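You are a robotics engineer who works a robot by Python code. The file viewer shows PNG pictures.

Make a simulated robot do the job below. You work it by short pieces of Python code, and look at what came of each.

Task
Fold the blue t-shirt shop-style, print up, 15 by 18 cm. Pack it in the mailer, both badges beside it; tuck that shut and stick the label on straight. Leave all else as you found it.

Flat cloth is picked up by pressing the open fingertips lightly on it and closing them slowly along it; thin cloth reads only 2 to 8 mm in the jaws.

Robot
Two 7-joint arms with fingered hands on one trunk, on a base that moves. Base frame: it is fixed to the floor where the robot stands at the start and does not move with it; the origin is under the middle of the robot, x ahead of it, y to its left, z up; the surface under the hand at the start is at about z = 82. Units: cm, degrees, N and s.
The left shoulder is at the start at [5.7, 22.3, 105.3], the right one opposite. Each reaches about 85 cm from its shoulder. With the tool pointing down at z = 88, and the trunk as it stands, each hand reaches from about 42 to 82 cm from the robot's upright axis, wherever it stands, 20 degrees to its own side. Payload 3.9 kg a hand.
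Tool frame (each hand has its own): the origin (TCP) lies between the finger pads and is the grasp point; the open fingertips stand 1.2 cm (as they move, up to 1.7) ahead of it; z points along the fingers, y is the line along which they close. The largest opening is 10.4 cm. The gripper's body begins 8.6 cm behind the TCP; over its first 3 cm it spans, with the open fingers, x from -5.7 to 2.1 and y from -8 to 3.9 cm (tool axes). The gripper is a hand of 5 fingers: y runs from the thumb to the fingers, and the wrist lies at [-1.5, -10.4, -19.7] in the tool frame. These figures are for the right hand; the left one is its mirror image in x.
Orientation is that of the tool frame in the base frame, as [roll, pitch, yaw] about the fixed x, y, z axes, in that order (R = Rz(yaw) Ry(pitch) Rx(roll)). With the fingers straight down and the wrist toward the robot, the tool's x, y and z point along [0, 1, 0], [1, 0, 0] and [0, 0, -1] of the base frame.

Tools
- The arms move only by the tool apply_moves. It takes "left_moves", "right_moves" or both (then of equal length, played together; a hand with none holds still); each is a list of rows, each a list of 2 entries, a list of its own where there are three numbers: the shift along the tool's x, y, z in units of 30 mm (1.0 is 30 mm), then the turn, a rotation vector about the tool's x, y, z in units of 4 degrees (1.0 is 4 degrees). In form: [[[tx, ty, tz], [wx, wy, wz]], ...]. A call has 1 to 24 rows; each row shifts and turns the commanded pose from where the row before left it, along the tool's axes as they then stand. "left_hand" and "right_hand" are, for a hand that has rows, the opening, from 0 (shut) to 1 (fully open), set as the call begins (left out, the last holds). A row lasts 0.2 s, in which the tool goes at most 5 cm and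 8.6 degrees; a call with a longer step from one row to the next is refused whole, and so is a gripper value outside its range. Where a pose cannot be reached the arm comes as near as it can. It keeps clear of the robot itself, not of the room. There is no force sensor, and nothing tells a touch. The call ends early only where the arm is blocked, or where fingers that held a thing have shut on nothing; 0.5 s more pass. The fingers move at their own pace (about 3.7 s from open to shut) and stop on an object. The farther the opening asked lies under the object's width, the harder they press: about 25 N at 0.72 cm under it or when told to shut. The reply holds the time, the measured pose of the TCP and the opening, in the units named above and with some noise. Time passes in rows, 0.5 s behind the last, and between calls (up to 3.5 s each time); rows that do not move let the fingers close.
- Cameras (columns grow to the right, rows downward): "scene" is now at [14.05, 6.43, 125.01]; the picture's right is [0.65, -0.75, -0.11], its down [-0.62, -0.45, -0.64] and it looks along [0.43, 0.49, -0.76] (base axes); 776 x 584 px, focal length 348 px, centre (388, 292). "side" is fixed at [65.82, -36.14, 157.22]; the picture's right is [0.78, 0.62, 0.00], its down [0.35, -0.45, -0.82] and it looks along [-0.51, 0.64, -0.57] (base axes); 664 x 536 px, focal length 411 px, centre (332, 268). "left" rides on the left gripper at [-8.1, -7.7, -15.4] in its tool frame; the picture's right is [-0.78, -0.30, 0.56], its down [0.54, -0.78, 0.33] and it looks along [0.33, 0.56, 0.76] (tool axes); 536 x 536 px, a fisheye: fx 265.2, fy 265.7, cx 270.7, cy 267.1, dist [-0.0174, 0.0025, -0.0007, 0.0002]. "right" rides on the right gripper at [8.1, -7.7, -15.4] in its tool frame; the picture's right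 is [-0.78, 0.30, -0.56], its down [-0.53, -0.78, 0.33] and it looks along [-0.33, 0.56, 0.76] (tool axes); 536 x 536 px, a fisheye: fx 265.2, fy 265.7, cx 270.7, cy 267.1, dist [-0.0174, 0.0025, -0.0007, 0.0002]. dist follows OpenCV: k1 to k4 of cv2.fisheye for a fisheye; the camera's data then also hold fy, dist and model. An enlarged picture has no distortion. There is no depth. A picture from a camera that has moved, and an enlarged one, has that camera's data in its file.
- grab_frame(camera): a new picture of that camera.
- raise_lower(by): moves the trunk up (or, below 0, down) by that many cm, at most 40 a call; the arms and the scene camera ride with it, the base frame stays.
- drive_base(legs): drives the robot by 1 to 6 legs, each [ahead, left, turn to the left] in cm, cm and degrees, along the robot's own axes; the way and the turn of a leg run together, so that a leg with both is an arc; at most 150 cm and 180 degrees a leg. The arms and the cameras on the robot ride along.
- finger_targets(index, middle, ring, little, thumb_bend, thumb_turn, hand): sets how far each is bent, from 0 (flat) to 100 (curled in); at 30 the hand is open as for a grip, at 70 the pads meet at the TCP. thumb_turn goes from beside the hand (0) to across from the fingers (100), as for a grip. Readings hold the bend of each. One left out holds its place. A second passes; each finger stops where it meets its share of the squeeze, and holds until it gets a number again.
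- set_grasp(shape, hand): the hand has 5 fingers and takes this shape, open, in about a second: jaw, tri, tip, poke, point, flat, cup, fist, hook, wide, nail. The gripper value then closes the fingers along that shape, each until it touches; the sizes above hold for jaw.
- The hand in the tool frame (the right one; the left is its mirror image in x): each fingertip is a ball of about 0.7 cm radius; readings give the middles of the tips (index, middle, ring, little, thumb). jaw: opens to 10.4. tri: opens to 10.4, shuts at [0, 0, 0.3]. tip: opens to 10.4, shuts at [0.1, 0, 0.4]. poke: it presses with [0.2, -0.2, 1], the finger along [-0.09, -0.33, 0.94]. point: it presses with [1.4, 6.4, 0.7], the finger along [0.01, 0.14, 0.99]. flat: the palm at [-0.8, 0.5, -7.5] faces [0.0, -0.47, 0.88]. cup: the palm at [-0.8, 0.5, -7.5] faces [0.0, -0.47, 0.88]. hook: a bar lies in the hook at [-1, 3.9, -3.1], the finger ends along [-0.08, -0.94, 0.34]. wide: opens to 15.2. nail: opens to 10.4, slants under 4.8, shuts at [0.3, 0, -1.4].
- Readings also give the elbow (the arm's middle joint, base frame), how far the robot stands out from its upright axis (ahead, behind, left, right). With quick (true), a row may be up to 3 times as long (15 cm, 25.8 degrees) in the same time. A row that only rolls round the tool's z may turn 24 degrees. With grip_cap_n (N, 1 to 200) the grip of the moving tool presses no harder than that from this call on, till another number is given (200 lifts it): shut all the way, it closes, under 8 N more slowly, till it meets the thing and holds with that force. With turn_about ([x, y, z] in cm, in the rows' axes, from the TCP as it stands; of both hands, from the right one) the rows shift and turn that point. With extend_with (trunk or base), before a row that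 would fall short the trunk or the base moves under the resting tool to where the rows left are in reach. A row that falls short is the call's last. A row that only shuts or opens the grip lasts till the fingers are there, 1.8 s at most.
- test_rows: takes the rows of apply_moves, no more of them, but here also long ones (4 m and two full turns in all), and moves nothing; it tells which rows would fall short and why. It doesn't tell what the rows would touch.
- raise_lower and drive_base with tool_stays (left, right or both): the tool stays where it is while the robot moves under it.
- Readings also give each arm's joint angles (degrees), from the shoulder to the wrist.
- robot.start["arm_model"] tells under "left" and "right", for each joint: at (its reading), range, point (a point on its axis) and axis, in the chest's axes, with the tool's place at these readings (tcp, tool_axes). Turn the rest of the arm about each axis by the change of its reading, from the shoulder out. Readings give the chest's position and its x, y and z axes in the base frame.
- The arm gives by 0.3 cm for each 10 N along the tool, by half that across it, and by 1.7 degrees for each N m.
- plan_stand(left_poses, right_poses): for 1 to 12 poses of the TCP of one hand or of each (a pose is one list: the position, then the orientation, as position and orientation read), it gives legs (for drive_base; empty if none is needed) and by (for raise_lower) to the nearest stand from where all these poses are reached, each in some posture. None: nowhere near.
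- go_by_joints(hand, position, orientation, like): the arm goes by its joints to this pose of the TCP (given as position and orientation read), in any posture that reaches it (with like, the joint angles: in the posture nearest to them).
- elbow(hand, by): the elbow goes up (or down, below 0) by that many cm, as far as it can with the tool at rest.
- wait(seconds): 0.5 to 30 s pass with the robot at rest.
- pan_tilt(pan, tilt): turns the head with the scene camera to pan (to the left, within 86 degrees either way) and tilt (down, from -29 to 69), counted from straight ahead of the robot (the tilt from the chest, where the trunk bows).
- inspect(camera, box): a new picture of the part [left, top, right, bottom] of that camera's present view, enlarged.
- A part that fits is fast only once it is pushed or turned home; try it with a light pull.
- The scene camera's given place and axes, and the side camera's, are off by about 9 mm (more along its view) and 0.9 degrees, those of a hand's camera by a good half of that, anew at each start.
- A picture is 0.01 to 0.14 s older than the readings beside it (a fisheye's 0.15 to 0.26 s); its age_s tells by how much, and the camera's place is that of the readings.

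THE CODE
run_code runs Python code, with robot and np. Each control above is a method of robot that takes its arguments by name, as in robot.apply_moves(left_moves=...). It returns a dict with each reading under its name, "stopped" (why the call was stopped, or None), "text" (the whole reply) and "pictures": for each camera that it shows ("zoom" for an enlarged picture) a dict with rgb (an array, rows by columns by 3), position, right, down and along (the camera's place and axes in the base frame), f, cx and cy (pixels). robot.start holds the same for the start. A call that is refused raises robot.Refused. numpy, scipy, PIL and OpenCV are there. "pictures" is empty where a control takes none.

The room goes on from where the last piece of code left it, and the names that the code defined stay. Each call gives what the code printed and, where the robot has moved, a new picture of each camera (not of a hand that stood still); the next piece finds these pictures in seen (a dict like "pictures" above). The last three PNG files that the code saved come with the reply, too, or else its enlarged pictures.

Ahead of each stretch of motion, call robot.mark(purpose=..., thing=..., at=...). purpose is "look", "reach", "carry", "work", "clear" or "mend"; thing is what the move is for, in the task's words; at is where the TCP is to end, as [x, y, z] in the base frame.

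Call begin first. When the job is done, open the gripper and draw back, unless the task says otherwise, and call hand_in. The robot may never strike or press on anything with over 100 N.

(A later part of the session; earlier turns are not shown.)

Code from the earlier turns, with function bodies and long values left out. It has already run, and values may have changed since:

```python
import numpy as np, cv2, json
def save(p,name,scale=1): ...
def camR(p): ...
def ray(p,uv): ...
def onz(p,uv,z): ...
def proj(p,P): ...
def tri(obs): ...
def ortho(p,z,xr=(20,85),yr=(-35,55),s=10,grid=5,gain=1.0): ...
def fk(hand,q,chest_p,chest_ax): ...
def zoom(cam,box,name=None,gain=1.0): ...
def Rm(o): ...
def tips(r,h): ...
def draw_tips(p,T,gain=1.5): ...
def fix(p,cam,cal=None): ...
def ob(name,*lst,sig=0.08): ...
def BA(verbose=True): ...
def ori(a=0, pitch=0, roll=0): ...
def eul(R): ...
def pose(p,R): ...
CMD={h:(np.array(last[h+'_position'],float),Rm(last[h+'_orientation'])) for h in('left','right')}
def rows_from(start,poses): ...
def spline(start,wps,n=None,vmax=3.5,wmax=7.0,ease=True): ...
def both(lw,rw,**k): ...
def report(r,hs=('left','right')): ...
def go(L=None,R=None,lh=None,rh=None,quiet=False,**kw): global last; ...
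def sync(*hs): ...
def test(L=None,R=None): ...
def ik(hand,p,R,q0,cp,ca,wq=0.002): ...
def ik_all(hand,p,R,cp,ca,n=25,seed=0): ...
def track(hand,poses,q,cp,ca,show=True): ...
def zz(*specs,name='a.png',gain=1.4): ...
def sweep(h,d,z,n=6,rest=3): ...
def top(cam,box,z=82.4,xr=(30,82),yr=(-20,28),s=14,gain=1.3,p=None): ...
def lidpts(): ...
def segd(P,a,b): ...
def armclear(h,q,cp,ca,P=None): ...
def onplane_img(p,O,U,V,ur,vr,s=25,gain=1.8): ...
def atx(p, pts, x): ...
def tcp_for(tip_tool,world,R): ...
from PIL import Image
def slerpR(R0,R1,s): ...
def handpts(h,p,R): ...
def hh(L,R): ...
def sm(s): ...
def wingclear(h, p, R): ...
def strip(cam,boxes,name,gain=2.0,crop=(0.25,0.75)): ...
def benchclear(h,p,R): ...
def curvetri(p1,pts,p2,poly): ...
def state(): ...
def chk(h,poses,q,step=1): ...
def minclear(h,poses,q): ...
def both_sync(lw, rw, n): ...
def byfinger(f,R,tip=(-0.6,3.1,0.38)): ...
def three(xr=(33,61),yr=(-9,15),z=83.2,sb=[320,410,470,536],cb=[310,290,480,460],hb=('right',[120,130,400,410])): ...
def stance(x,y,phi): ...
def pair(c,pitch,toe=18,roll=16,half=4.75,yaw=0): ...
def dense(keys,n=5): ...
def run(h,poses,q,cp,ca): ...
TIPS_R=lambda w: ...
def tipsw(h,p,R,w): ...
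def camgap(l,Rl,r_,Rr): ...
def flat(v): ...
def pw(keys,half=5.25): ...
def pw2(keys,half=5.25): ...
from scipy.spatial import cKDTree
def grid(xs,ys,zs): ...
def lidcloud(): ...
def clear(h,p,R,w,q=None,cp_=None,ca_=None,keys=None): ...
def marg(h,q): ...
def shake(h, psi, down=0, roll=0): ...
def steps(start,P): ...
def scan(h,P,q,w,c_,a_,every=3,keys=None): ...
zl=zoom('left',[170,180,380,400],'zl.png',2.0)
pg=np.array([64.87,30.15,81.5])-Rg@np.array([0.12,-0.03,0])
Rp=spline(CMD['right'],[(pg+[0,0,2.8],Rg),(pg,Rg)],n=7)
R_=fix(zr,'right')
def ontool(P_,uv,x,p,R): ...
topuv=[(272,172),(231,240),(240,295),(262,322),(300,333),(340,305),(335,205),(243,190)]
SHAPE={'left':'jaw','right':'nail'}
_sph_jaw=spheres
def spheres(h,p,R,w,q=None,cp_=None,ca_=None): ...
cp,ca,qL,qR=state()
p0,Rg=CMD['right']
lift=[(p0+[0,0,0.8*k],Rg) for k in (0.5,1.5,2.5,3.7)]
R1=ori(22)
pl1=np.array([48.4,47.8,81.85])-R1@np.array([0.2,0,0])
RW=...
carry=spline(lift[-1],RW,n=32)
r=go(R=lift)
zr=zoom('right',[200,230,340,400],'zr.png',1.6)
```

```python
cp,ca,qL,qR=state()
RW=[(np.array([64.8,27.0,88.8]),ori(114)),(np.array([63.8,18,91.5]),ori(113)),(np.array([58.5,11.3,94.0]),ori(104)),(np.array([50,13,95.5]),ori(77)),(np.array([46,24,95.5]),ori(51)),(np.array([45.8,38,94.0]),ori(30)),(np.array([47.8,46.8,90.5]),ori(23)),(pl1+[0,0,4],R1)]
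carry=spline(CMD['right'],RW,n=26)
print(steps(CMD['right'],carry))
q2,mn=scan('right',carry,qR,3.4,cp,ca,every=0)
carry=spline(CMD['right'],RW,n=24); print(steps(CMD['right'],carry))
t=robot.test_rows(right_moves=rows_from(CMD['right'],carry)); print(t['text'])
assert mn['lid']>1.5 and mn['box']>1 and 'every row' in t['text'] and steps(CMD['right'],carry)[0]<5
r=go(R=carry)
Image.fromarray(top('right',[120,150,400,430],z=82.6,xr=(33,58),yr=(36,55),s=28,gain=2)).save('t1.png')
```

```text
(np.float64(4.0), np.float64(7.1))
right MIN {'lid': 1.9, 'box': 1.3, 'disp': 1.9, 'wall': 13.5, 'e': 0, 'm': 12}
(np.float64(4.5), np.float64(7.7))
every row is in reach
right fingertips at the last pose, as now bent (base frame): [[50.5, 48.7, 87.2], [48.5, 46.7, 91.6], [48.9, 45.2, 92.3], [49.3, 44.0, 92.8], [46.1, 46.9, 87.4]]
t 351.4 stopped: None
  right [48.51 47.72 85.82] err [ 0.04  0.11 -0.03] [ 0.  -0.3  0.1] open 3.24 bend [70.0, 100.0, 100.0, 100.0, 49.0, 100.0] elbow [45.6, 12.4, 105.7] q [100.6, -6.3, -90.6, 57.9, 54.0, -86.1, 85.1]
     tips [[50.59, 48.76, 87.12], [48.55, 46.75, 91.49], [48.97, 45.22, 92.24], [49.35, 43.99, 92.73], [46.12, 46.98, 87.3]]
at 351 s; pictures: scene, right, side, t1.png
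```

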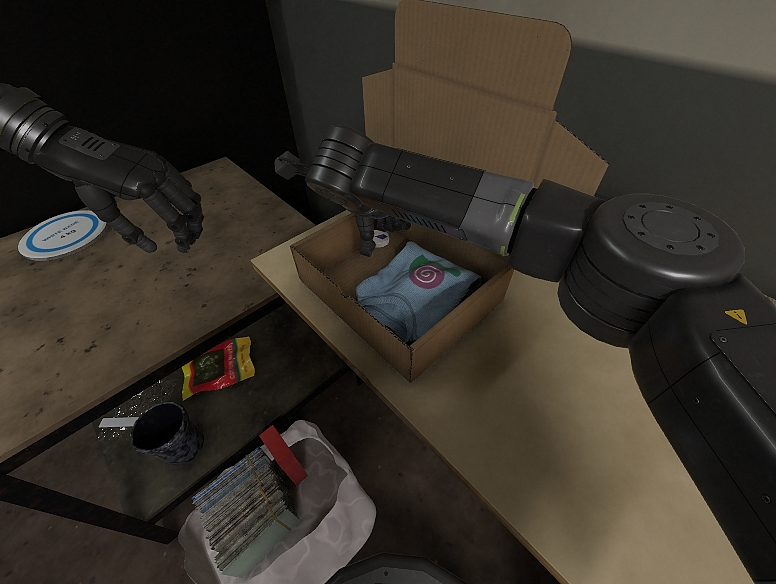

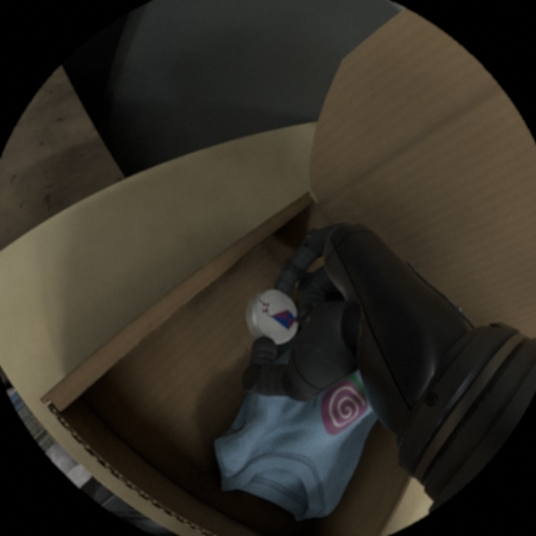

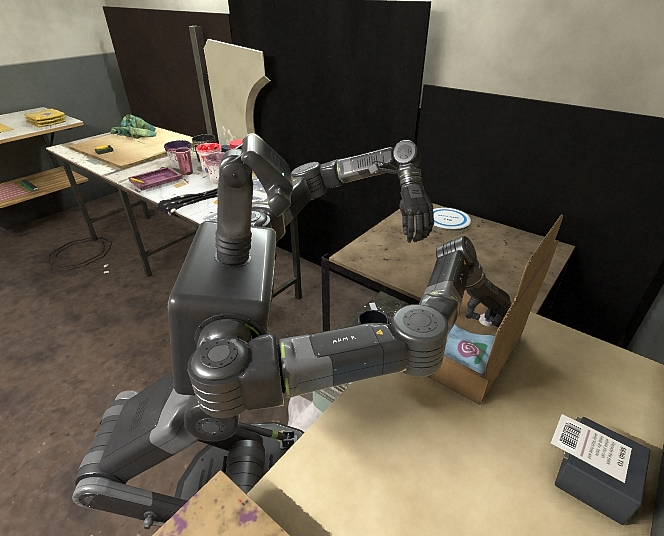

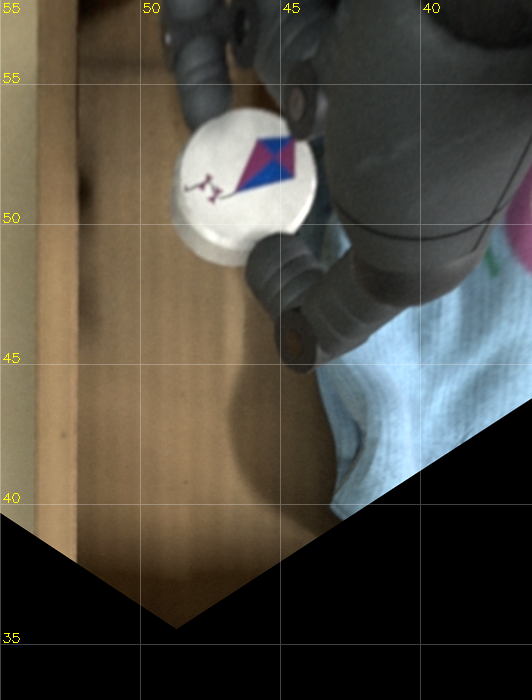

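```python
R1=ori(22,0,-3); pl1=np.array([48.4,47.9,81.9])
Rp=spline(CMD['right'],[(pl1,R1)],n=6)
r=go(R=Rp,quiet=True); assert not r['stopped']
robot.mark(purpose='clear',thing='white badge',at=[48.0,47.3,88])
r=go(R=[Rp[-1]],rh=0.45)
Rp=spline(CMD['right'],[(pl1+[0,-0.05,2.5],R1),(np.array([47.6,46.5,88.5]),ori(24))],n=6)
r=go(R=Rp)
Image.fromarray(top('right',[120,150,400,430],z=83.2,xr=(33,58),yr=(36,55),s=28,gain=2)).save('t1.png')
```

```text
t 354.5 stopped: None
  right [48.4  48.   81.85] err [ 0.    0.1  -0.05] [-0.  -0.2  0.2] open 4.77 bend [60.0, 93.0, 96.0, 98.0, 39.0, 100.0] elbow [44.1, 13.5, 104.0] q [97.9, -9.5, -94.5, 52.5, 53.8, -83.9, 84.2]
     tips [[51.22, 49.32, 83.26], [48.24, 47.33, 86.68], [48.62, 45.71, 87.57], [49.01, 44.61, 88.46], [45.45, 47.06, 83.3]]
t 356.1 stopped: None
  right [47.62 46.54 88.51] err [0.02 0.04 0.01] [-0.1 -0.3 -0.1] open 4.77 bend [60.0, 93.0, 95.0, 96.0, 39.0, 100.0] elbow [46.7, 11.5, 107.1] q [103.0, -3.8, -89.0, 63.7, 55.6, -89.1, 85.0]
     tips [[50.42, 47.88, 89.93], [47.54, 45.55, 93.19], [47.95, 44.02, 94.04], [48.32, 42.96, 94.75], [44.73, 45.44, 89.97]]
at 356 s; pictures: scene, right, side, t1.png
```

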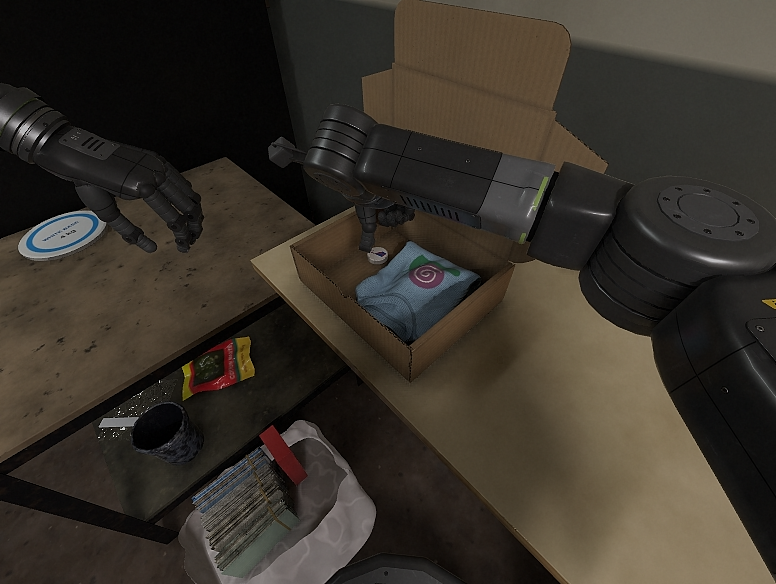

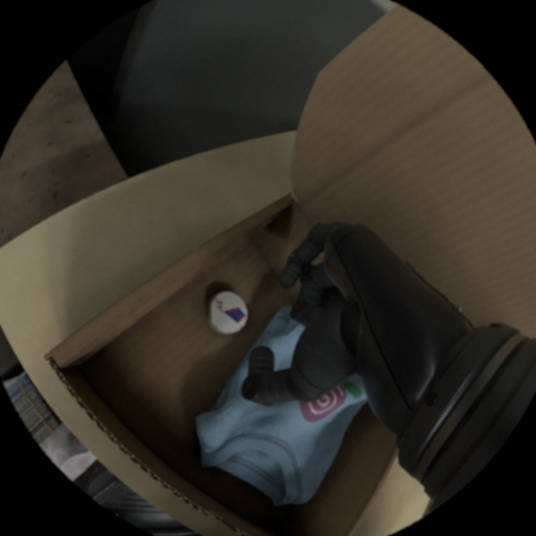

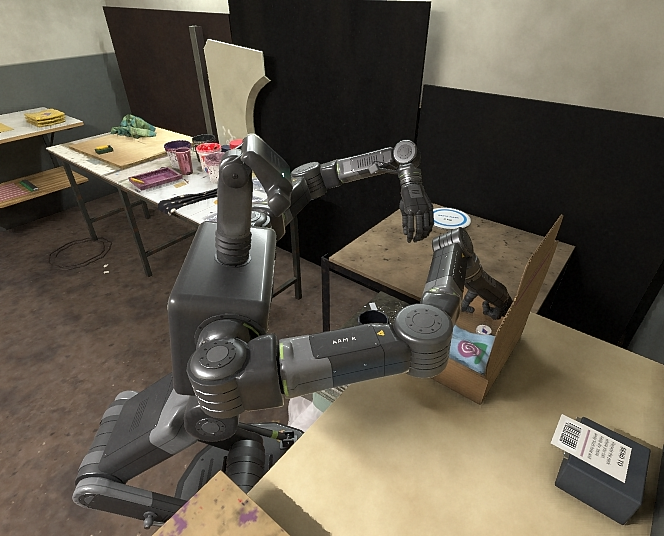

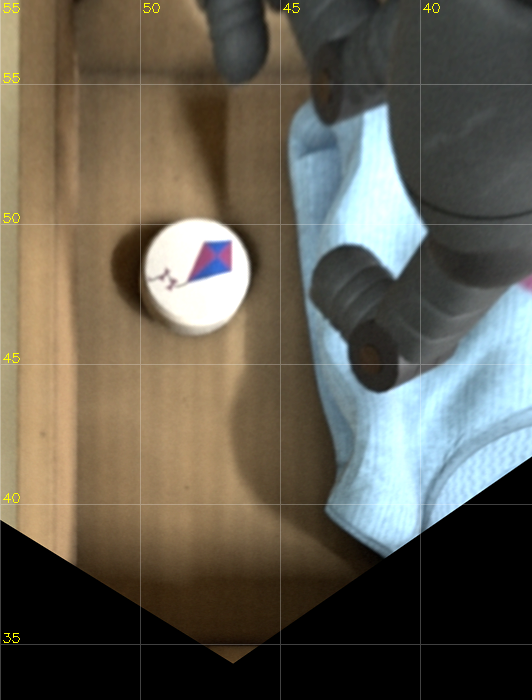

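```python
cp,ca,qL,qR=state()
Ry=ori(88,0,-12)
RW=[(np.array([46.0,38.5,93.5]),ori(31)),(np.array([46.3,24,95.0]),ori(50)),(np.array([52,11.5,94.5]),ori(70,0,-2)),(np.array([67,2.5,91.5]),ori(83,0,-8)),(np.array([79.5,-1.4,88]),Ry),(np.array([82.2,-1.9,85.8]),Ry)]
Rp=spline(CMD['right'],RW,n=24); print(steps(CMD['right'],Rp))
q2,mn=scan('right',Rp,qR,4.8,cp,ca,every=4)
t=robot.test_rows(right_moves=rows_from(CMD['right'],Rp)); print(t['text'])
assert mn['lid']>1.5 and mn['box']>1 and mn['wall']>1 and 'every row' in t['text'] and steps(CMD['right'],Rp)[0]<5
robot.mark(purpose='reach',thing='yellow badge',at=[82.8,-1.9,81.5])
r=go(R=Rp)
zr=zoom('right',[190,240,330,400],'zr.png',1.6)
```

```text
(np.float64(3.8), np.float64(5.2))
   right [46.1 39.9 93.1] [107.   8. -85.  86.  60. -95.  87.] {'lid': 4.1, 'box': 6.4, 'disp': 22.2, 'wall': 31.4} elb [ 51.   6. 109.]
   right [46.2 25.9 95. ] [107.  34. -80. 120.  66. -92.  77.] {'lid': 3.4, 'box': 4.9, 'disp': 19.9, 'wall': 25.4} elb [ 57.  -7. 109.]
   right [51.1 12.6 94.6] [104.  68. -73. 133.  80. -76.  40.] {'lid': 3.2, 'box': 10.4, 'disp': 16.9, 'wall': 27.6} elb [ 56. -26. 107.]
   right [62.3  4.6 92.6] [ 98.  84. -74. 118.  93. -65.  -4.] {'lid': 11.2, 'box': 17.3, 'disp': 13.0, 'wall': 20.9} elb [ 51. -34. 106.]
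   right [75.5 -0.4 89.5] [ 94.  81. -76.  90. 104. -63. -42.] {'lid': 23.5, 'box': 27.3, 'disp': 12.3, 'wall': 8.4} elb [ 52. -32. 105.]
   right [82.2 -1.9 85.8] [ 90.  74. -77.  70. 110. -62. -60.] {'lid': 29.9, 'box': 32.8, 'disp': 13.2, 'wall': 1.9} elb [ 54. -29. 104.]
right MIN {'lid': 2.5, 'box': 2.9, 'disp': 11.7, 'wall': 1.9, 'e': 0, 'm': 11}
every row is in reach
right fingertips at the last pose, as now bent (base frame): [[81.9, 1.3, 87.0], [82.1, -2.2, 90.5], [83.5, -2.6, 91.6], [84.4, -2.7, 92.6], [81.7, -4.9, 87.1]]
t 361.9 stopped: None
  right [82.23 -1.8  85.74] err [ 0.03  0.1  -0.06] [-0.  -0.1 -0.1] open 4.77 bend [60.0, 93.0, 95.0, 96.0, 39.0, 100.0] elbow [53.9, -29.1, 104.0] q [90.7, 73.9, -77.4, 70.1, 110.1, -61.8, -59.8]
     tips [[81.97, 1.32, 87.1], [82.1, -2.26, 90.5], [83.45, -2.55, 91.65], [84.39, -2.67, 92.58], [81.7, -4.88, 87.22]]
at 362 s; pictures: scene, right, side, zr.png
```

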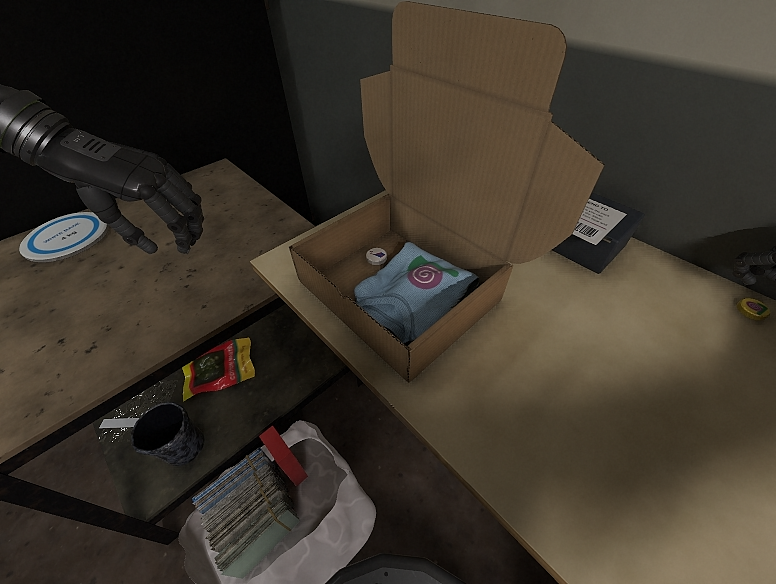

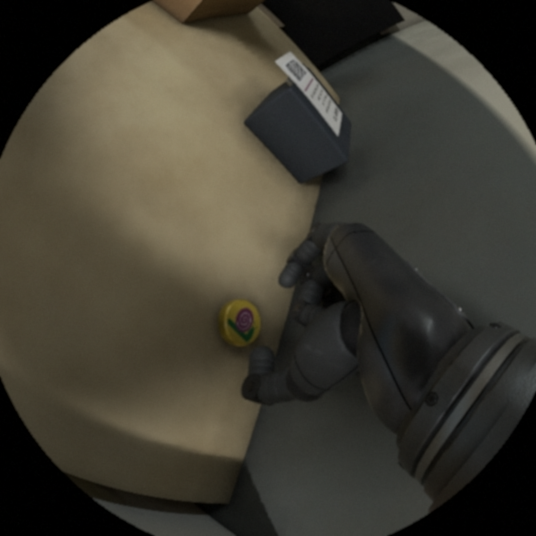

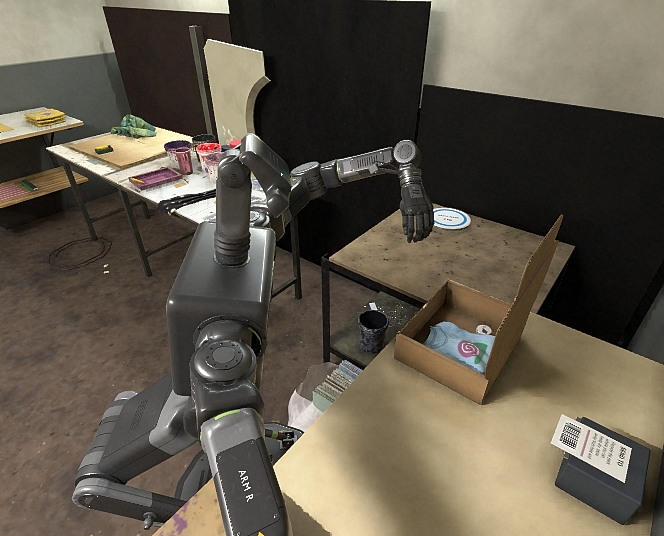

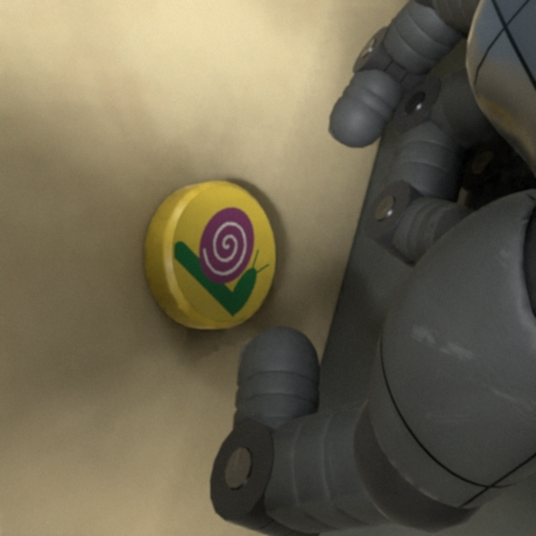

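```python
R_=fix(zr,'right')
def circ(P):
    P=np.array(P)[:,:2]; Am=np.c_[2*P,np.ones(len(P))]; s=np.linalg.lstsq(Am,(P**2).sum(1),rcond=None)[0]
    return s[:2].round(2),round(np.sqrt(s[2]+s[0]**2+s[1]**2),2)
topuv=[(220,181),(182,200),(170,250),(183,298),(226,326),(262,305),(276,258),(258,202)]
for z in (82.9,83.1): print(z,circ([onz(R_,uv,z) for uv in topuv]))
bot=[(143,258),(150,222),(154,296),(175,320),(168,197)]
print(circ([onz(R_,uv,82.1) for uv in bot]))
print('table edge',[onz(R_,uv,82.05).round(1) for uv in [(378,150),(335,320)]])
zlab2=zoom('right',[235,35,365,195],'zlab.png',2.0)
```

```text
82.9 (array([82.46, -1.72]), np.float64(1.86))
83.1 (array([82.32, -1.8 ]), np.float64(1.83))
(array([82.31, -1.83]), np.float64(1.86))
table edge [array([87.9,  4.9, 82. ]), array([87.9, -1.3, 82. ])]
at 362 s; pictures: zlab.png
```

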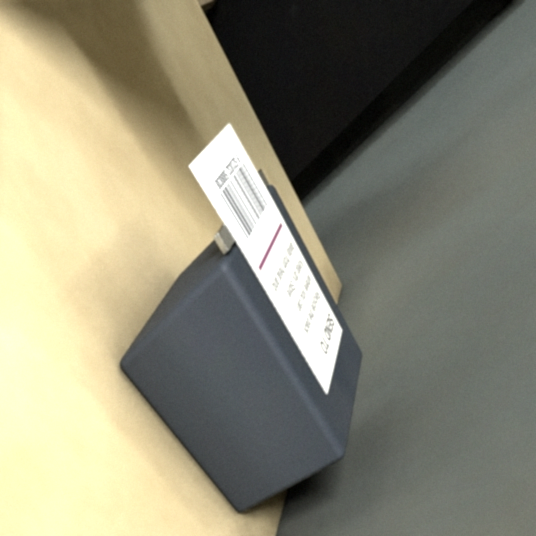

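```python
Ry=ori(88,0,-9)
pg=np.array([82.32,-1.8,82.92])-Ry@np.array([0.12,-0.03,-1.42]); pg[1]-=0.05
print(pg,clear('right',pg,Ry,4.8))
Rp=spline(CMD['right'],[(pg+[0,0,2.2],Ry),(pg,Ry)],n=6)
r=go(R=Rp); assert not r['stopped']
r=go(R=[Rp[-1]],rh=0,grip_cap_n=5)
assert 2.8<r['right_opening']<4.2
robot.mark(purpose='carry',thing='yellow badge',at=[42.2,47.7,81.9])
r=go(R=[(pg+[-0.1*k,0,0.8*k],Ry) for k in (0.5,1.5,2.5,3.7)])
zr=zoom('right',[200,230,340,400],'zr.png',1.6)
```

```text
[82.66149901 -1.83190712 81.53625469] {'lid': 31.3, 'box': 33.3, 'disp': 13.2, 'wall': 1.2}
t 363.4 stopped: None
  right [82.69 -1.64 81.52] err [ 0.03  0.19 -0.02] [ 0.2 -0.1 -0.1] open 4.77 bend [60.0, 93.0, 95.0, 96.0, 39.0, 100.0] elbow [54.5, -27.7, 102.6] q [85.5, 70.8, -77.0, 64.1, 114.0, -60.5, -64.4]
     tips [[82.44, 1.43, 82.84], [82.81, -2.12, 86.28], [84.22, -2.42, 87.36], [85.21, -2.54, 88.24], [82.24, -4.73, 83.0]]
t 364.7 stopped: None
  right [82.72 -1.7  81.46] err [ 0.06  0.13 -0.08] [ 0.1 -0.1 -0.1] open 3.36 bend [70.0, 95.0, 98.0, 99.0, 48.0, 100.0] elbow [54.5, -27.7, 102.6] q [85.5, 70.8, -77.0, 64.1, 114.0, -60.5, -64.5]
     tips [[82.35, 0.57, 82.87], [82.74, -2.13, 86.63], [84.3, -2.47, 87.65], [85.24, -2.53, 88.52], [82.38, -4.18, 82.91]]
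t 365.9 stopped: None
  right [82.29 -1.74 84.47] err [-0.    0.09 -0.03] [ 0.1 -0.2 -0.1] open 3.24 bend [70.0, 100.0, 100.0, 100.0, 49.0, 100.0] elbow [54.3, -28.2, 103.4] q [88.3, 71.9, -75.7, 66.2, 111.9, -63.7, -61.3]
     tips [[81.92, 0.53, 85.88], [82.28, -2.08, 90.31], [83.69, -2.42, 91.1], [84.83, -2.43, 91.85], [81.8, -4.22, 85.88]]
at 366 s; pictures: scene, right, side, zr.png
```

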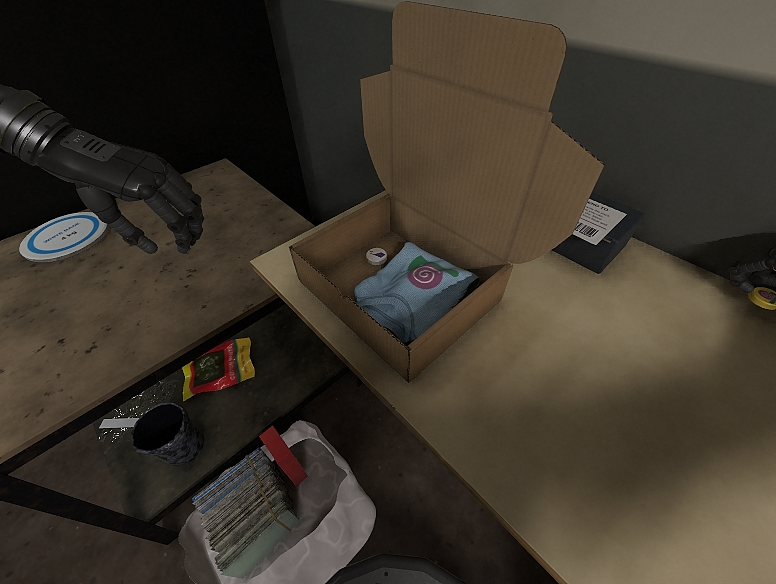

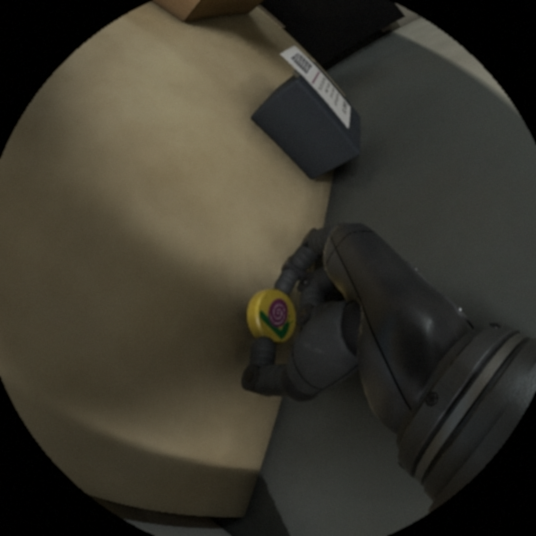

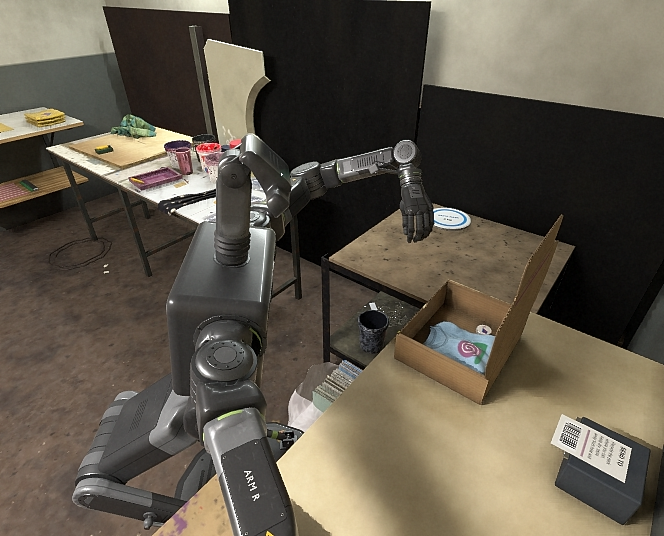

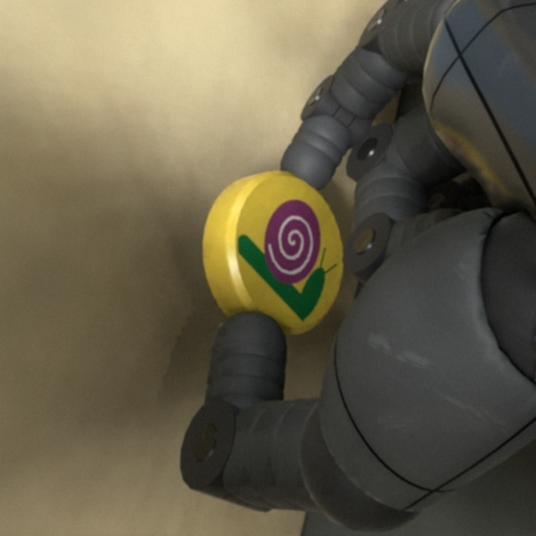

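```python
cp,ca,qL,qR=state()
R2=ori(27,0,-6); pl2=np.array([42.3,47.45,83.33])-R2@np.array([0.2,0,-1.42])
RW=[(np.array([78.5,-1,88.5]),ori(87,0,-9)),(np.array([66,3.5,92]),ori(82,0,-8)),(np.array([52,12.5,94.5]),ori(68,0,-7)),(np.array([46,24.5,95.0]),ori(50,0,-6)),(np.array([43.3,38.5,93.5]),ori(33,0,-6)),(pl2+[0,-0.7,8],R2),(pl2+[0,0,3.5],R2)]
Rp=spline(CMD['right'],RW,n=24); print(steps(CMD['right'],Rp))
dn=spline(Rp[-1],[(pl2,R2)],n=5)
q2,mn=scan('right',Rp+dn,qR,4.0,cp,ca,every=0); print(clear('right',pl2,R2,4.7),hh([CMD['left']]*len(Rp+dn),Rp+dn).min())
t=robot.test_rows(right_moves=rows_from(CMD['right'],Rp)); print(t['text'])
assert mn['lid']>1.5 and mn['box']>0.4 and 'every row' in t['text'] and steps(CMD['right'],Rp)[0]<5
r=go(R=Rp)
Image.fromarray(top('right',[120,150,400,430],z=82.9,xr=(33,58),yr=(36,55),s=28,gain=2)).save('t1.png')
```

```text
(np.float64(4.4), np.float64(5.0))
right MIN {'lid': 2.4, 'box': 0.9, 'disp': 11.7, 'wall': 2.1, 'e': 0, 'm': 10}
{'lid': 8.1, 'box': 0.8, 'disp': 28.1, 'wall': 40.3} 3.9
every row is in reach
right fingertips at the last pose, as now bent (base frame): [[44.3, 48.6, 86.8], [42.3, 46.8, 91.2], [42.7, 45.3, 92.0], [43.2, 44.3, 92.7], [40.0, 46.4, 86.9]]
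t 371.3 stopped: None
  right [42.29 47.37 85.46] err [-0.17  0.23  0.02] [ 0.1 -0.2  0.4] open 3.24 bend [70.0, 100.0, 100.0, 100.0, 49.0, 100.0] elbow [43.1, 14.2, 105.9] q [101.1, -11.7, -91.8, 60.5, 54.8, -91.6, 84.3]
     tips [[44.12, 48.74, 86.9], [42.13, 46.91, 91.29], [42.66, 45.46, 92.08], [43.12, 44.45, 92.69], [39.93, 46.51, 86.89]]
at 371 s; pictures: scene, right, side, t1.png
```

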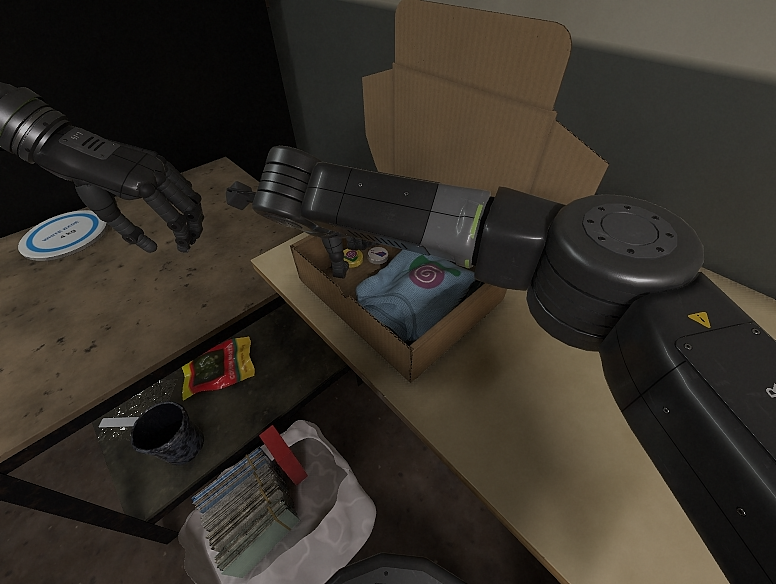

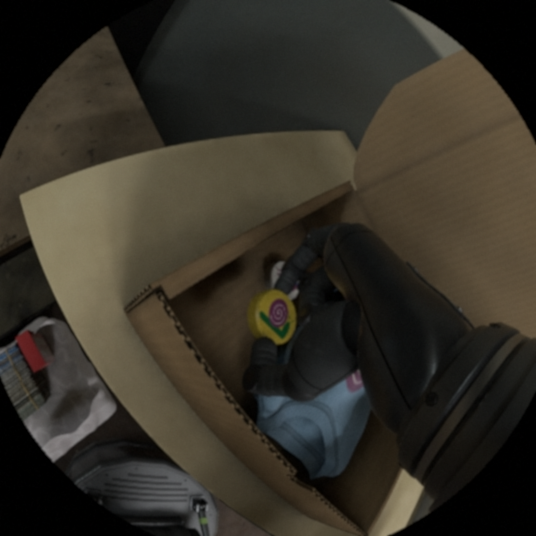

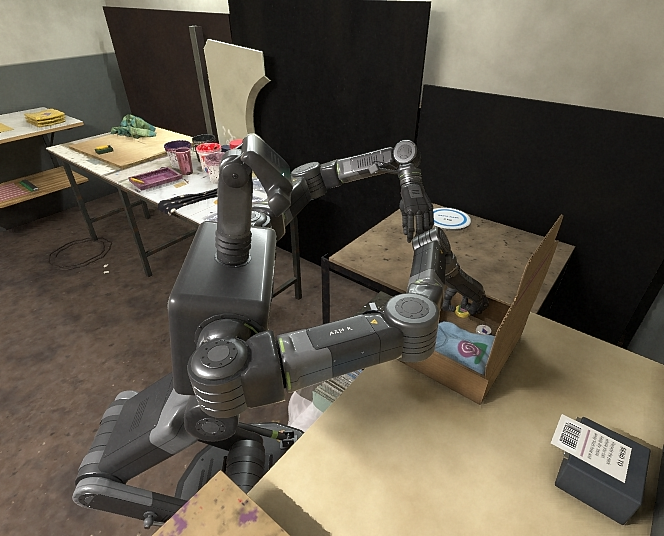

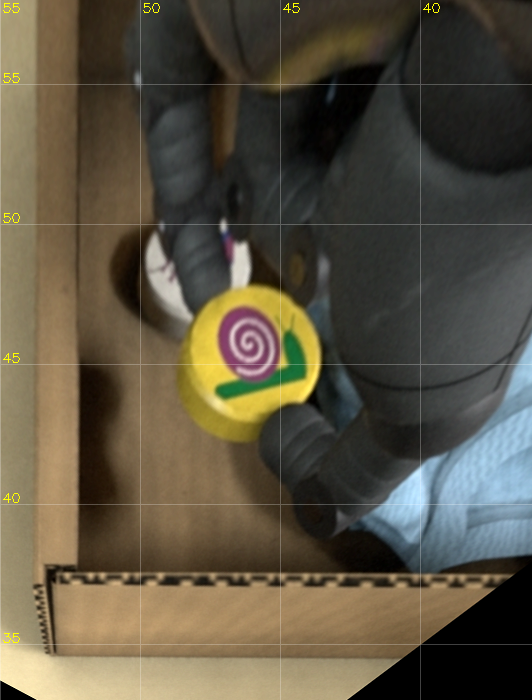

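```python
r=go(R=dn,quiet=True); assert not r['stopped']
robot.mark(purpose='clear',thing='yellow badge',at=[44,40,93.5])
r=go(R=[dn[-1]],rh=0.45)
Rp=spline(CMD['right'],[(pl2+[0,0,3],R2),(pl2+[0.3,-1.2,8],ori(29,0,-4)),(np.array([44.0,40,93.5]),ori(33,0,0))],n=9)
r=go(R=Rp)
Image.fromarray(top('right',[100,130,380,450],z=83.6,xr=(33,58),yr=(26,54),s=24,gain=2)).save('t1.png')
```

```text
t 375.0 stopped: None
  right [42.43 47.22 81.99] err [-0.03  0.08  0.05] [-0.  -0.1 -0.1] open 4.74 bend [60.0, 93.0, 96.0, 97.0, 39.0, 100.0] elbow [43.1, 14.2, 104.2] q [98.2, -11.7, -94.6, 60.2, 53.5, -89.2, 86.5]
     tips [[45.01, 48.77, 83.46], [42.23, 46.74, 86.84], [42.86, 45.28, 87.88], [43.02, 44.23, 88.62], [39.54, 46.07, 83.33]]
t 377.4 stopped: None
  right [43.97 40.   93.53] err [-0.03  0.    0.03] [-0.1 -0.1 -0.1] open 4.74 bend [60.0, 93.0, 95.0, 96.0, 39.0, 100.0] elbow [50.9, 6.7, 109.2] q [106.2, 7.3, -83.5, 88.4, 59.1, -96.4, 86.0]
     tips [[46.46, 41.69, 95.01], [44.11, 39.04, 98.25], [44.74, 37.47, 99.13], [45.34, 36.47, 99.78], [41.3, 38.44, 94.9]]
at 377 s; pictures: scene, right, side, t1.png
```

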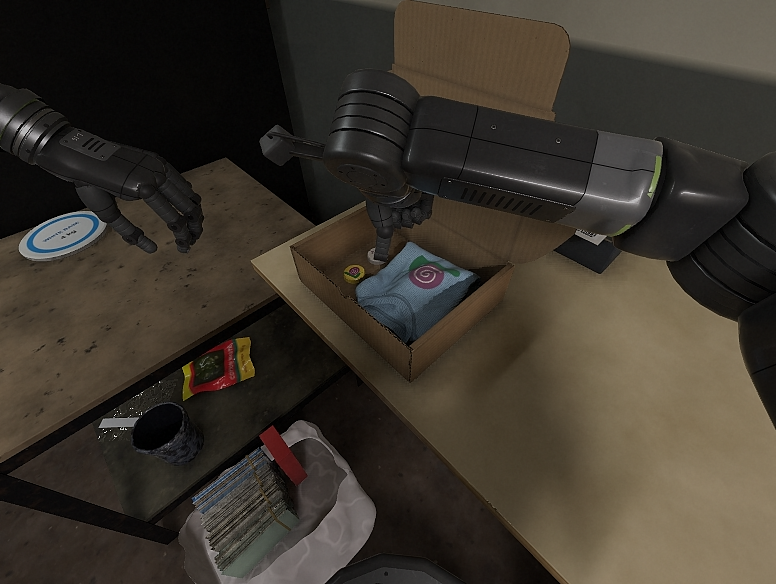

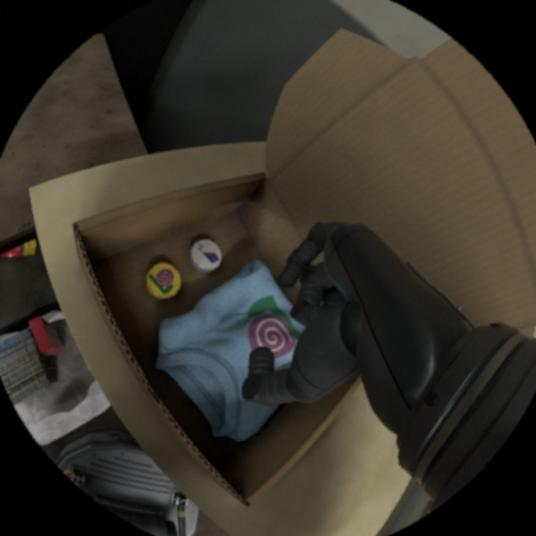

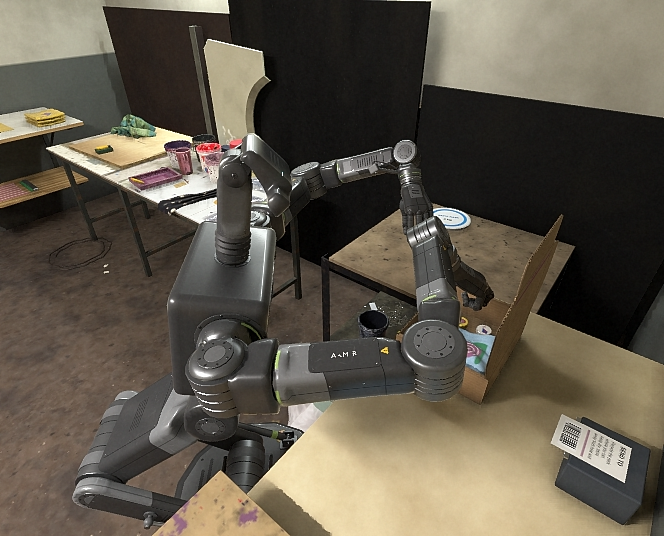

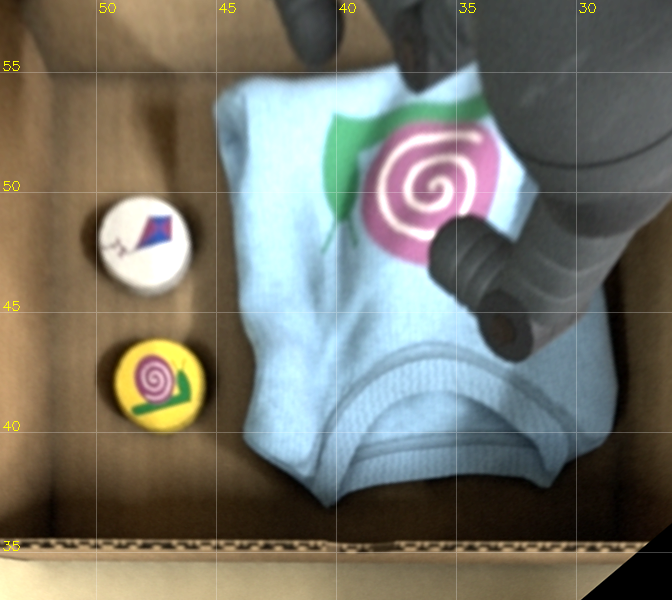

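```python
L_=fix(zl,'left'); pL,RL=np.array([41.8,45.5,97.5]),ori(-66,5,0)
for nm,uv,x in [('ixtip',(252,250),-0.6),('ixDIP',(240,207),-1.3),('ixPIP',(190,160),-1.4),('thtip',(280,382),0),('thIP',(278,402),-1.0),('thMCP',(150,440),0),('thenar',(100,340),0.3)]:
    print(nm,ontool(L_,uv,x,pL,RL))
za=zoom('left',[40,60,260,290],'za.png',1.5)
zb=zoom('side',[470,205,600,410],'zb.png',1.3)
zc=zoom('right',[255,15,536,235],'zc.png',1.5)
```

```text
ixtip [-0.6  2.5  0.7]
ixDIP [-1.3  3.5 -0.5]
ixPIP [-1.4  4.3 -3. ]
thtip [ 0.  -2.2  0.7]
thIP [-1.  -3.4 -1.7]
thMCP [ 0.  -4.  -5.7]
thenar [ 0.3 -1.7 -6.3]
at 377 s; pictures: za.png, zb.png, zc.png
```

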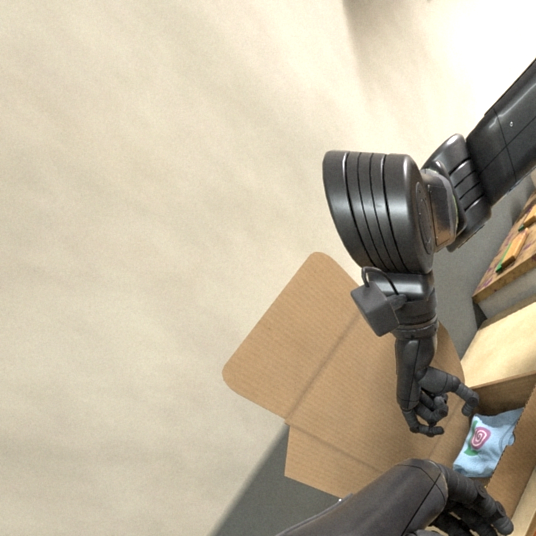

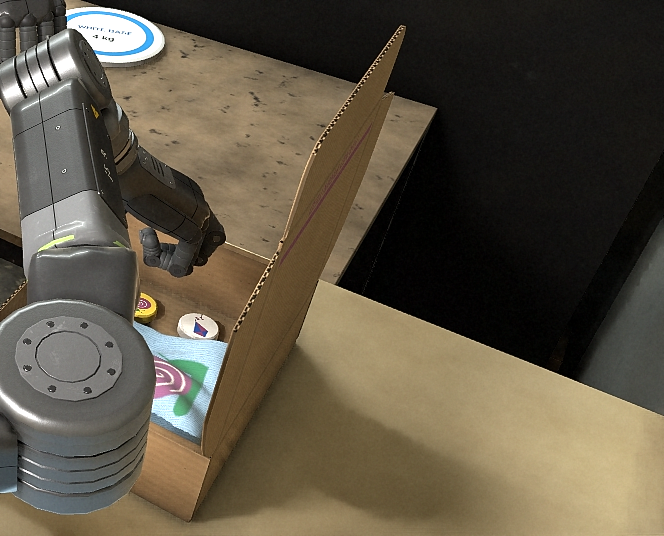

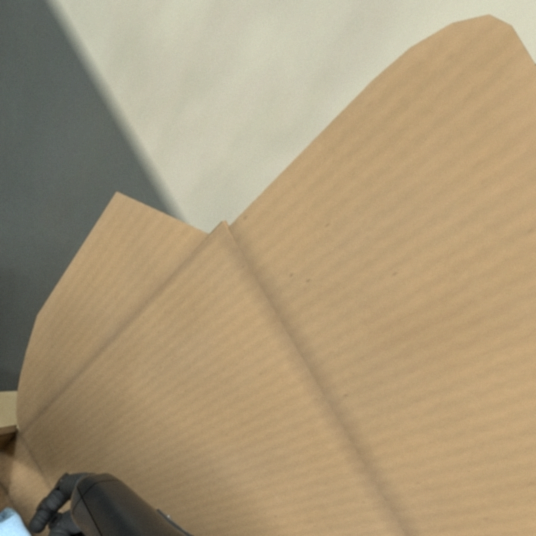

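```python
A_=fix(za,'left');B_=fix(zb,'side');C_=fix(zc,'right')
print('left wing top outer',tri([(A_,(285,476)),(C_,(117,192))]),tri([(B_,(393,94)),(C_,(117,192))]))
print('left lid corner',tri([(A_,(287,422)),(C_,(225,221))]))
for nm,uv in [('wing top inner',(208,234)),('wing outer 2',(37,318)),('o3',(24,360)),('o4',(17,400)),('hinge',(18,430)),('crease',(410,530)),('flap top',(490,15)),('wingcrease mid',(120,322))]:
    print(nm,onz.__name__ and (lambda o,d:(o+d*(55.9-o[0])/d[0]).round(1))(np.array(C_['position'],float),onz(C_,uv,80.)-np.array(C_['position'],float)))
def onx(P_,uv,x):
    o=np.array(P_['position'],float); d=onz(P_,uv,o[2]-10)-o; return o+d*(x-o[0])/d[0]
for nm,uv in [('R wing top outer',(236,331)),('R wing top inner',(280,242)),('R wing low',(203,440)),('box corner',(211,458)),('flap top L',(403,27)),('flap top R',(312,152))]:
    print(nm,onx(B_,uv,56.05).round(1))
print('front rim',[onz(fix(seen['right'],'right') if False else C_,(0,0),90.15).round(1)])
Image.fromarray(top('right',[50,150,330,520],z=90.15,xr=(32,59),yr=(24,56),s=22,gain=2)).save('t1.png')
```

```text
left wing top outer (array([ 56.35,  59.1 , 107.73]), array([0.02, 0.02])) (array([ 56.24,  58.99, 107.71]), array([0.05, 0.05]))
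left lid corner (array([ 55.92,  51.94, 110.84]), array([0.09, 0.09]))
wing top inner [ 55.9  52.1 110.2]
wing outer 2 [55.9 58.7 98.9]
o3 [55.9 57.3 95.6]
o4 [55.9 55.  92.2]
hinge [55.9 52.4 90.1]
crease [ 55.9  31.7 111.1]
flap top [ 55.9  50.2 117.9]
wingcrease mid [ 55.9  52.4 104.4]
R wing top outer [ 56.   21.5 107.4]
R wing top inner [ 56.   27.2 111.2]
R wing low [56.  22.  96.3]
box corner [56.  27.8 88.8]
flap top L [ 56.   51.3 117.4]
flap top R [ 56.   28.2 118. ]
front rim [array([275.8, 379.7,  90.2])]
at 377 s; pictures: t1.png
```

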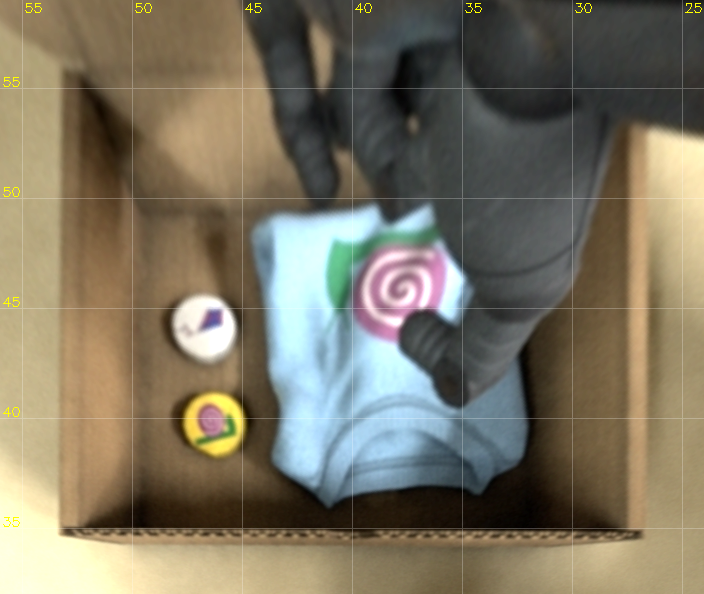

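```python
HX,HZ=56.1,90.15; YL,YR=52.3,27.55; LL=20.9; FL=7.1
def lidframe(th):
    t=np.radians(th); return np.array([-np.sin(t),0,np.cos(t)]),np.array([-np.cos(t),0,-np.sin(t)])
def wingpt(side,s,d,phi,th,off=0):
    u,n=lidframe(th); sg=1 if side=='left' else -1; ey=np.array([0,sg,0.]); f=np.radians(phi)
    e=np.cos(f)*ey+np.sin(f)*n; no=np.sin(f)*ey-np.cos(f)*n   # outer normal
    return np.array([HX,YL if sg>0 else YR,HZ])+s*u+d*e+off*no
def wingcloud(side,phi,th):
    P=[]
    for s in np.arange(0.2,20.1,0.35):
        dm=np.interp(s,[0,2,5.4,8.8,17.6,20.05],[0,2.7,5,6.7,6.7,0])
        for d in np.linspace(0,dm,max(2,int(dm/0.3)+1)): P.append((s,d))
    P=np.array(P); o=wingpt(side,0,0,phi,th); return o+np.outer(P[:,0],wingpt(side,1,0,phi,th)-o)+np.outer(P[:,1],wingpt(side,0,1,phi,th)-o)
def lidplate(th):
    u,n=lidframe(th); return np.array([np.array([HX,y,HZ])+s*u for s in np.arange(0,LL+.01,0.5) for y in np.linspace(YR,YL,50)])
def flappt(y,d,gam,th,off=0):
    u,n=lidframe(th); g=np.radians(gam); e=np.cos(g)*u+np.sin(g)*n; no=np.sin(g)*u-np.cos(g)*n
    return np.array([HX,y,HZ])+LL*u+d*e+off*no
def flapplate(gam,th): return np.array([flappt(y,d,gam,th) for d in np.linspace(0,FL,15) for y in np.linspace(YR+.3,YL-.3,50)])
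def jawS(h,w):
    m=1 if h=='right' else -1; f=w/2+0.68; S={}
    for nm,x,dz,k in (('ix',0.6,0,1),('mi',-1.1,0,1),('ri',-2.75,-.38,1),('li',-4.3,-1.6,.85)):
        pts=[(f,0.4+dz),(f+np.interp(w,[0,3.2,10.4],[1.4,1.2,0.2]),np.interp(w,[0,3.2,10.4],[-.35,-.6,-1.2])+dz),(np.interp(w,[0,3.2,10.4],[3.5,4.3,5.7]),-3.0+dz*.8),(3.0,-7.3+dz*.3)]
        rr=[.7,.78,.88,1.25]
        for i in range(3):
            for j,s in enumerate(np.linspace(0,1,3 if i<2 else 4)[:-1]):
                S[f'{nm}{i}{j}']=((x*m,pts[i][0]*(1-s)+pts[i+1][0]*s,pts[i][1]*(1-s)+pts[i+1][1]*s),rr[i]*(1-s)+rr[i+1]*s)
        S[nm+'3']=((x*m,*pts[3]),1.25)
    tp=[(-f-.05,0.27),(np.interp(w,[0,3.2,10.4],[-2.1,-3.4,-5.7]),np.interp(w,[0,3.2,10.4],[-1.5,-1.7,-2.1])),(np.interp(w,[0,3.2,10.4],[-2.7,-3.2,-4.5]),-5.3),(-3.8,-8.5)]; rr=[.8,1.0,1.6,2.2]
    for i in range(3):
        for j,s in enumerate(np.linspace(0,1,4)[:-1]): S[f'th{i}{j}']=((0,tp[i][0]*(1-s)+tp[i+1][0]*s,tp[i][1]*(1-s)+tp[i+1][1]*s),rr[i]*(1-s)+rr[i+1]*s)
    S['thenar']=((-.3*m,-3.8,-8.5),2.2);S['palm']=((-1.7*m,-2.0,-10.8),3.7);S['carp']=((-1.5*m,-6.5,-14.5),3.8);S['wrist']=((-1.5*m,-10.4,-19.7),4.8);S['cam']=((8.6*m,-8.6,-16.6),2.3)
    return S
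def gap(h,p,R,w,P,only=None,k=2):
    S=jawS(h,w); nm=[n for n in S if only is None or only(n)]
    C=np.array([p+R@np.array(S[n][0]) for n in nm]); d=cKDTree(P).query(C)[0]-np.array([S[n][1] for n in nm])-0.15
    return [(nm[i],round(float(d[i]),1)) for i in np.argsort(d)[:k]]
cp,ca,qL,qR=state()
w=2.2; f_=w/2+.68
RLw=shake('left',-45,25); RRw=ori(132,0,-62)
def forkpose(side,phi,th=0,s=12,d=5.6,R=None,w=2.2,extra=0):
    f=w/2+.68
    if side=='left': R=RLw if R is None else R; t=np.array([-0.6,f,0.4]); rr=.7
    else: R=RRw if R is None else R; t=np.array([0,-f-.05,0.27]); rr=.8
    return wingpt(side,s,d,phi,th,rr+.15+extra)-R@t,R
for side in ('left','right'):
    outer=(lambda n:n[:2] in('ix','mi','ri','li')) if side=='left' else (lambda n:n[:2]=='th')
    q=np.array([101,33,-84,75,70,-40,86.]) if side=='left' else qR
    for phi in (0,20,45,70,95,115,130):
        p,R=forkpose(side,phi); W=wingcloud(side,phi,0)
        q,e=ik(side,p,R,q,cp,ca)
        print(side,phi,p.round(1),'outer',gap(side,p,R,w,W,outer),'inner',gap(side,p,R,w,W,lambda n:not outer(n)),'lid',gap(side,p,R,w,lidplate(0),k=1),round(e,2),q.round(0))
```

```text
left 0 [ 55.3  57.1 101.8] outer [('mi00', -0.5), ('ri00', -0.4)] inner [('th00', 1.0), ('th01', 1.6)] lid [('th00', 2.9)] 0.0 [ 89.  28. -56.  54. 102. -45.  36.]
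left 20 [ 53.3  57.  101.8] outer [('ri00', -0.3), ('mi00', -0.3)] inner [('th00', 1.6), ('th01', 2.2)] lid [('th00', 4.2)] 0.0 [ 88.  32. -56.  59. 102. -45.  38.]
left 45 [ 51.   56.  101.8] outer [('mi00', 0.0), ('ix00', 0.0)] inner [('th00', 1.8), ('th01', 2.1)] lid [('ix00', 4.8)] 0.0 [ 86.  37. -57.  68. 101. -44.  43.]
left 70 [ 49.4  54.2 101.8] outer [('ix00', 0.0), ('mi00', 0.3)] inner [('th00', 1.4), ('th01', 1.8)] lid [('ix00', 4.8)] 0.0 [ 85.  41. -58.  76.  98. -42.  49.]
left 95 [ 48.8  51.8 101.8] outer [('ix00', 0.0), ('mi00', 0.6)] inner [('th00', 1.3), ('th01', 1.7)] lid [('ix01', 4.7)] 0.0 [ 85.  43. -59.  83.  94. -40.  56.]
left 115 [ 49.   49.9 101.8] outer [('ix00', 0.0), ('ix01', 0.6)] inner [('th00', 1.5), ('th01', 2.0)] lid [('ix10', 4.2)] 0.0 [ 85.  43. -61.  87.  90. -39.  62.]
left 130 [ 49.6  48.5 101.8] outer [('ix00', 0.0), ('ix01', 0.4)] inner [('th00', 1.7), ('th01', 2.3)] lid [('ix10', 3.6)] 0.0 [ 85.  43. -62.  88.  87. -38.  66.]
right 0 [ 55.6  23.2 102.3] outer [('th02', -0.4), ('th01', -0.2)] inner [('ri00', -0.2), ('li00', 0.1)] lid [('ri00', 1.5)] 0.01 [111.  66. -87. 128.  67. -37. -34.]
right 20 [ 53.7  23.2 102.3] outer [('th00', 0.0), ('th01', 0.0)] inner [('ri00', 0.9), ('li00', 1.1)] lid [('ri00', 2.6)] 0.0 [111.  65. -86. 131.  63. -39. -29.]
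right 45 [ 51.4  24.1 102.3] outer [('th00', 0.0), ('th01', 0.3)] inner [('ri00', 1.8), ('li00', 1.8)] lid [('ri00', 4.2)] 0.0 [111.  62. -85. 133.  58. -43. -22.]
right 70 [ 49.8  25.9 102.3] outer [('th00', 0.0), ('th01', 0.5)] inner [('ix00', 1.5), ('mi00', 1.8)] lid [('th00', 4.7)] 0.0 [110.  57. -84. 133.  54. -46. -17.]
right 95 [ 49.   28.3 102.3] outer [('th00', 0.0), ('th01', 0.6)] inner [('ix00', 1.3), ('mi00', 1.4)] lid [('th00', 4.7)] 0.0 [110.  52. -84. 131.  51. -47. -14.]
right 115 [ 49.2  30.3 102.3] outer [('th00', 0.0), ('th01', 0.6)] inner [('mi00', 1.4), ('li00', 1.4)] lid [('th00', 4.5)] 0.0 [109.  48. -85. 127.  50. -47. -14.]
right 130 [ 49.8  31.6 102.3] outer [('th00', 0.0), ('th01', 0.6)] inner [('li00', 1.5), ('mi00', 1.5)] lid [('th00', 4.0)] 0.0 [109.  47. -85. 124.  50. -46. -15.]
at 377 s; pictures: none, as the robot has not moved
```

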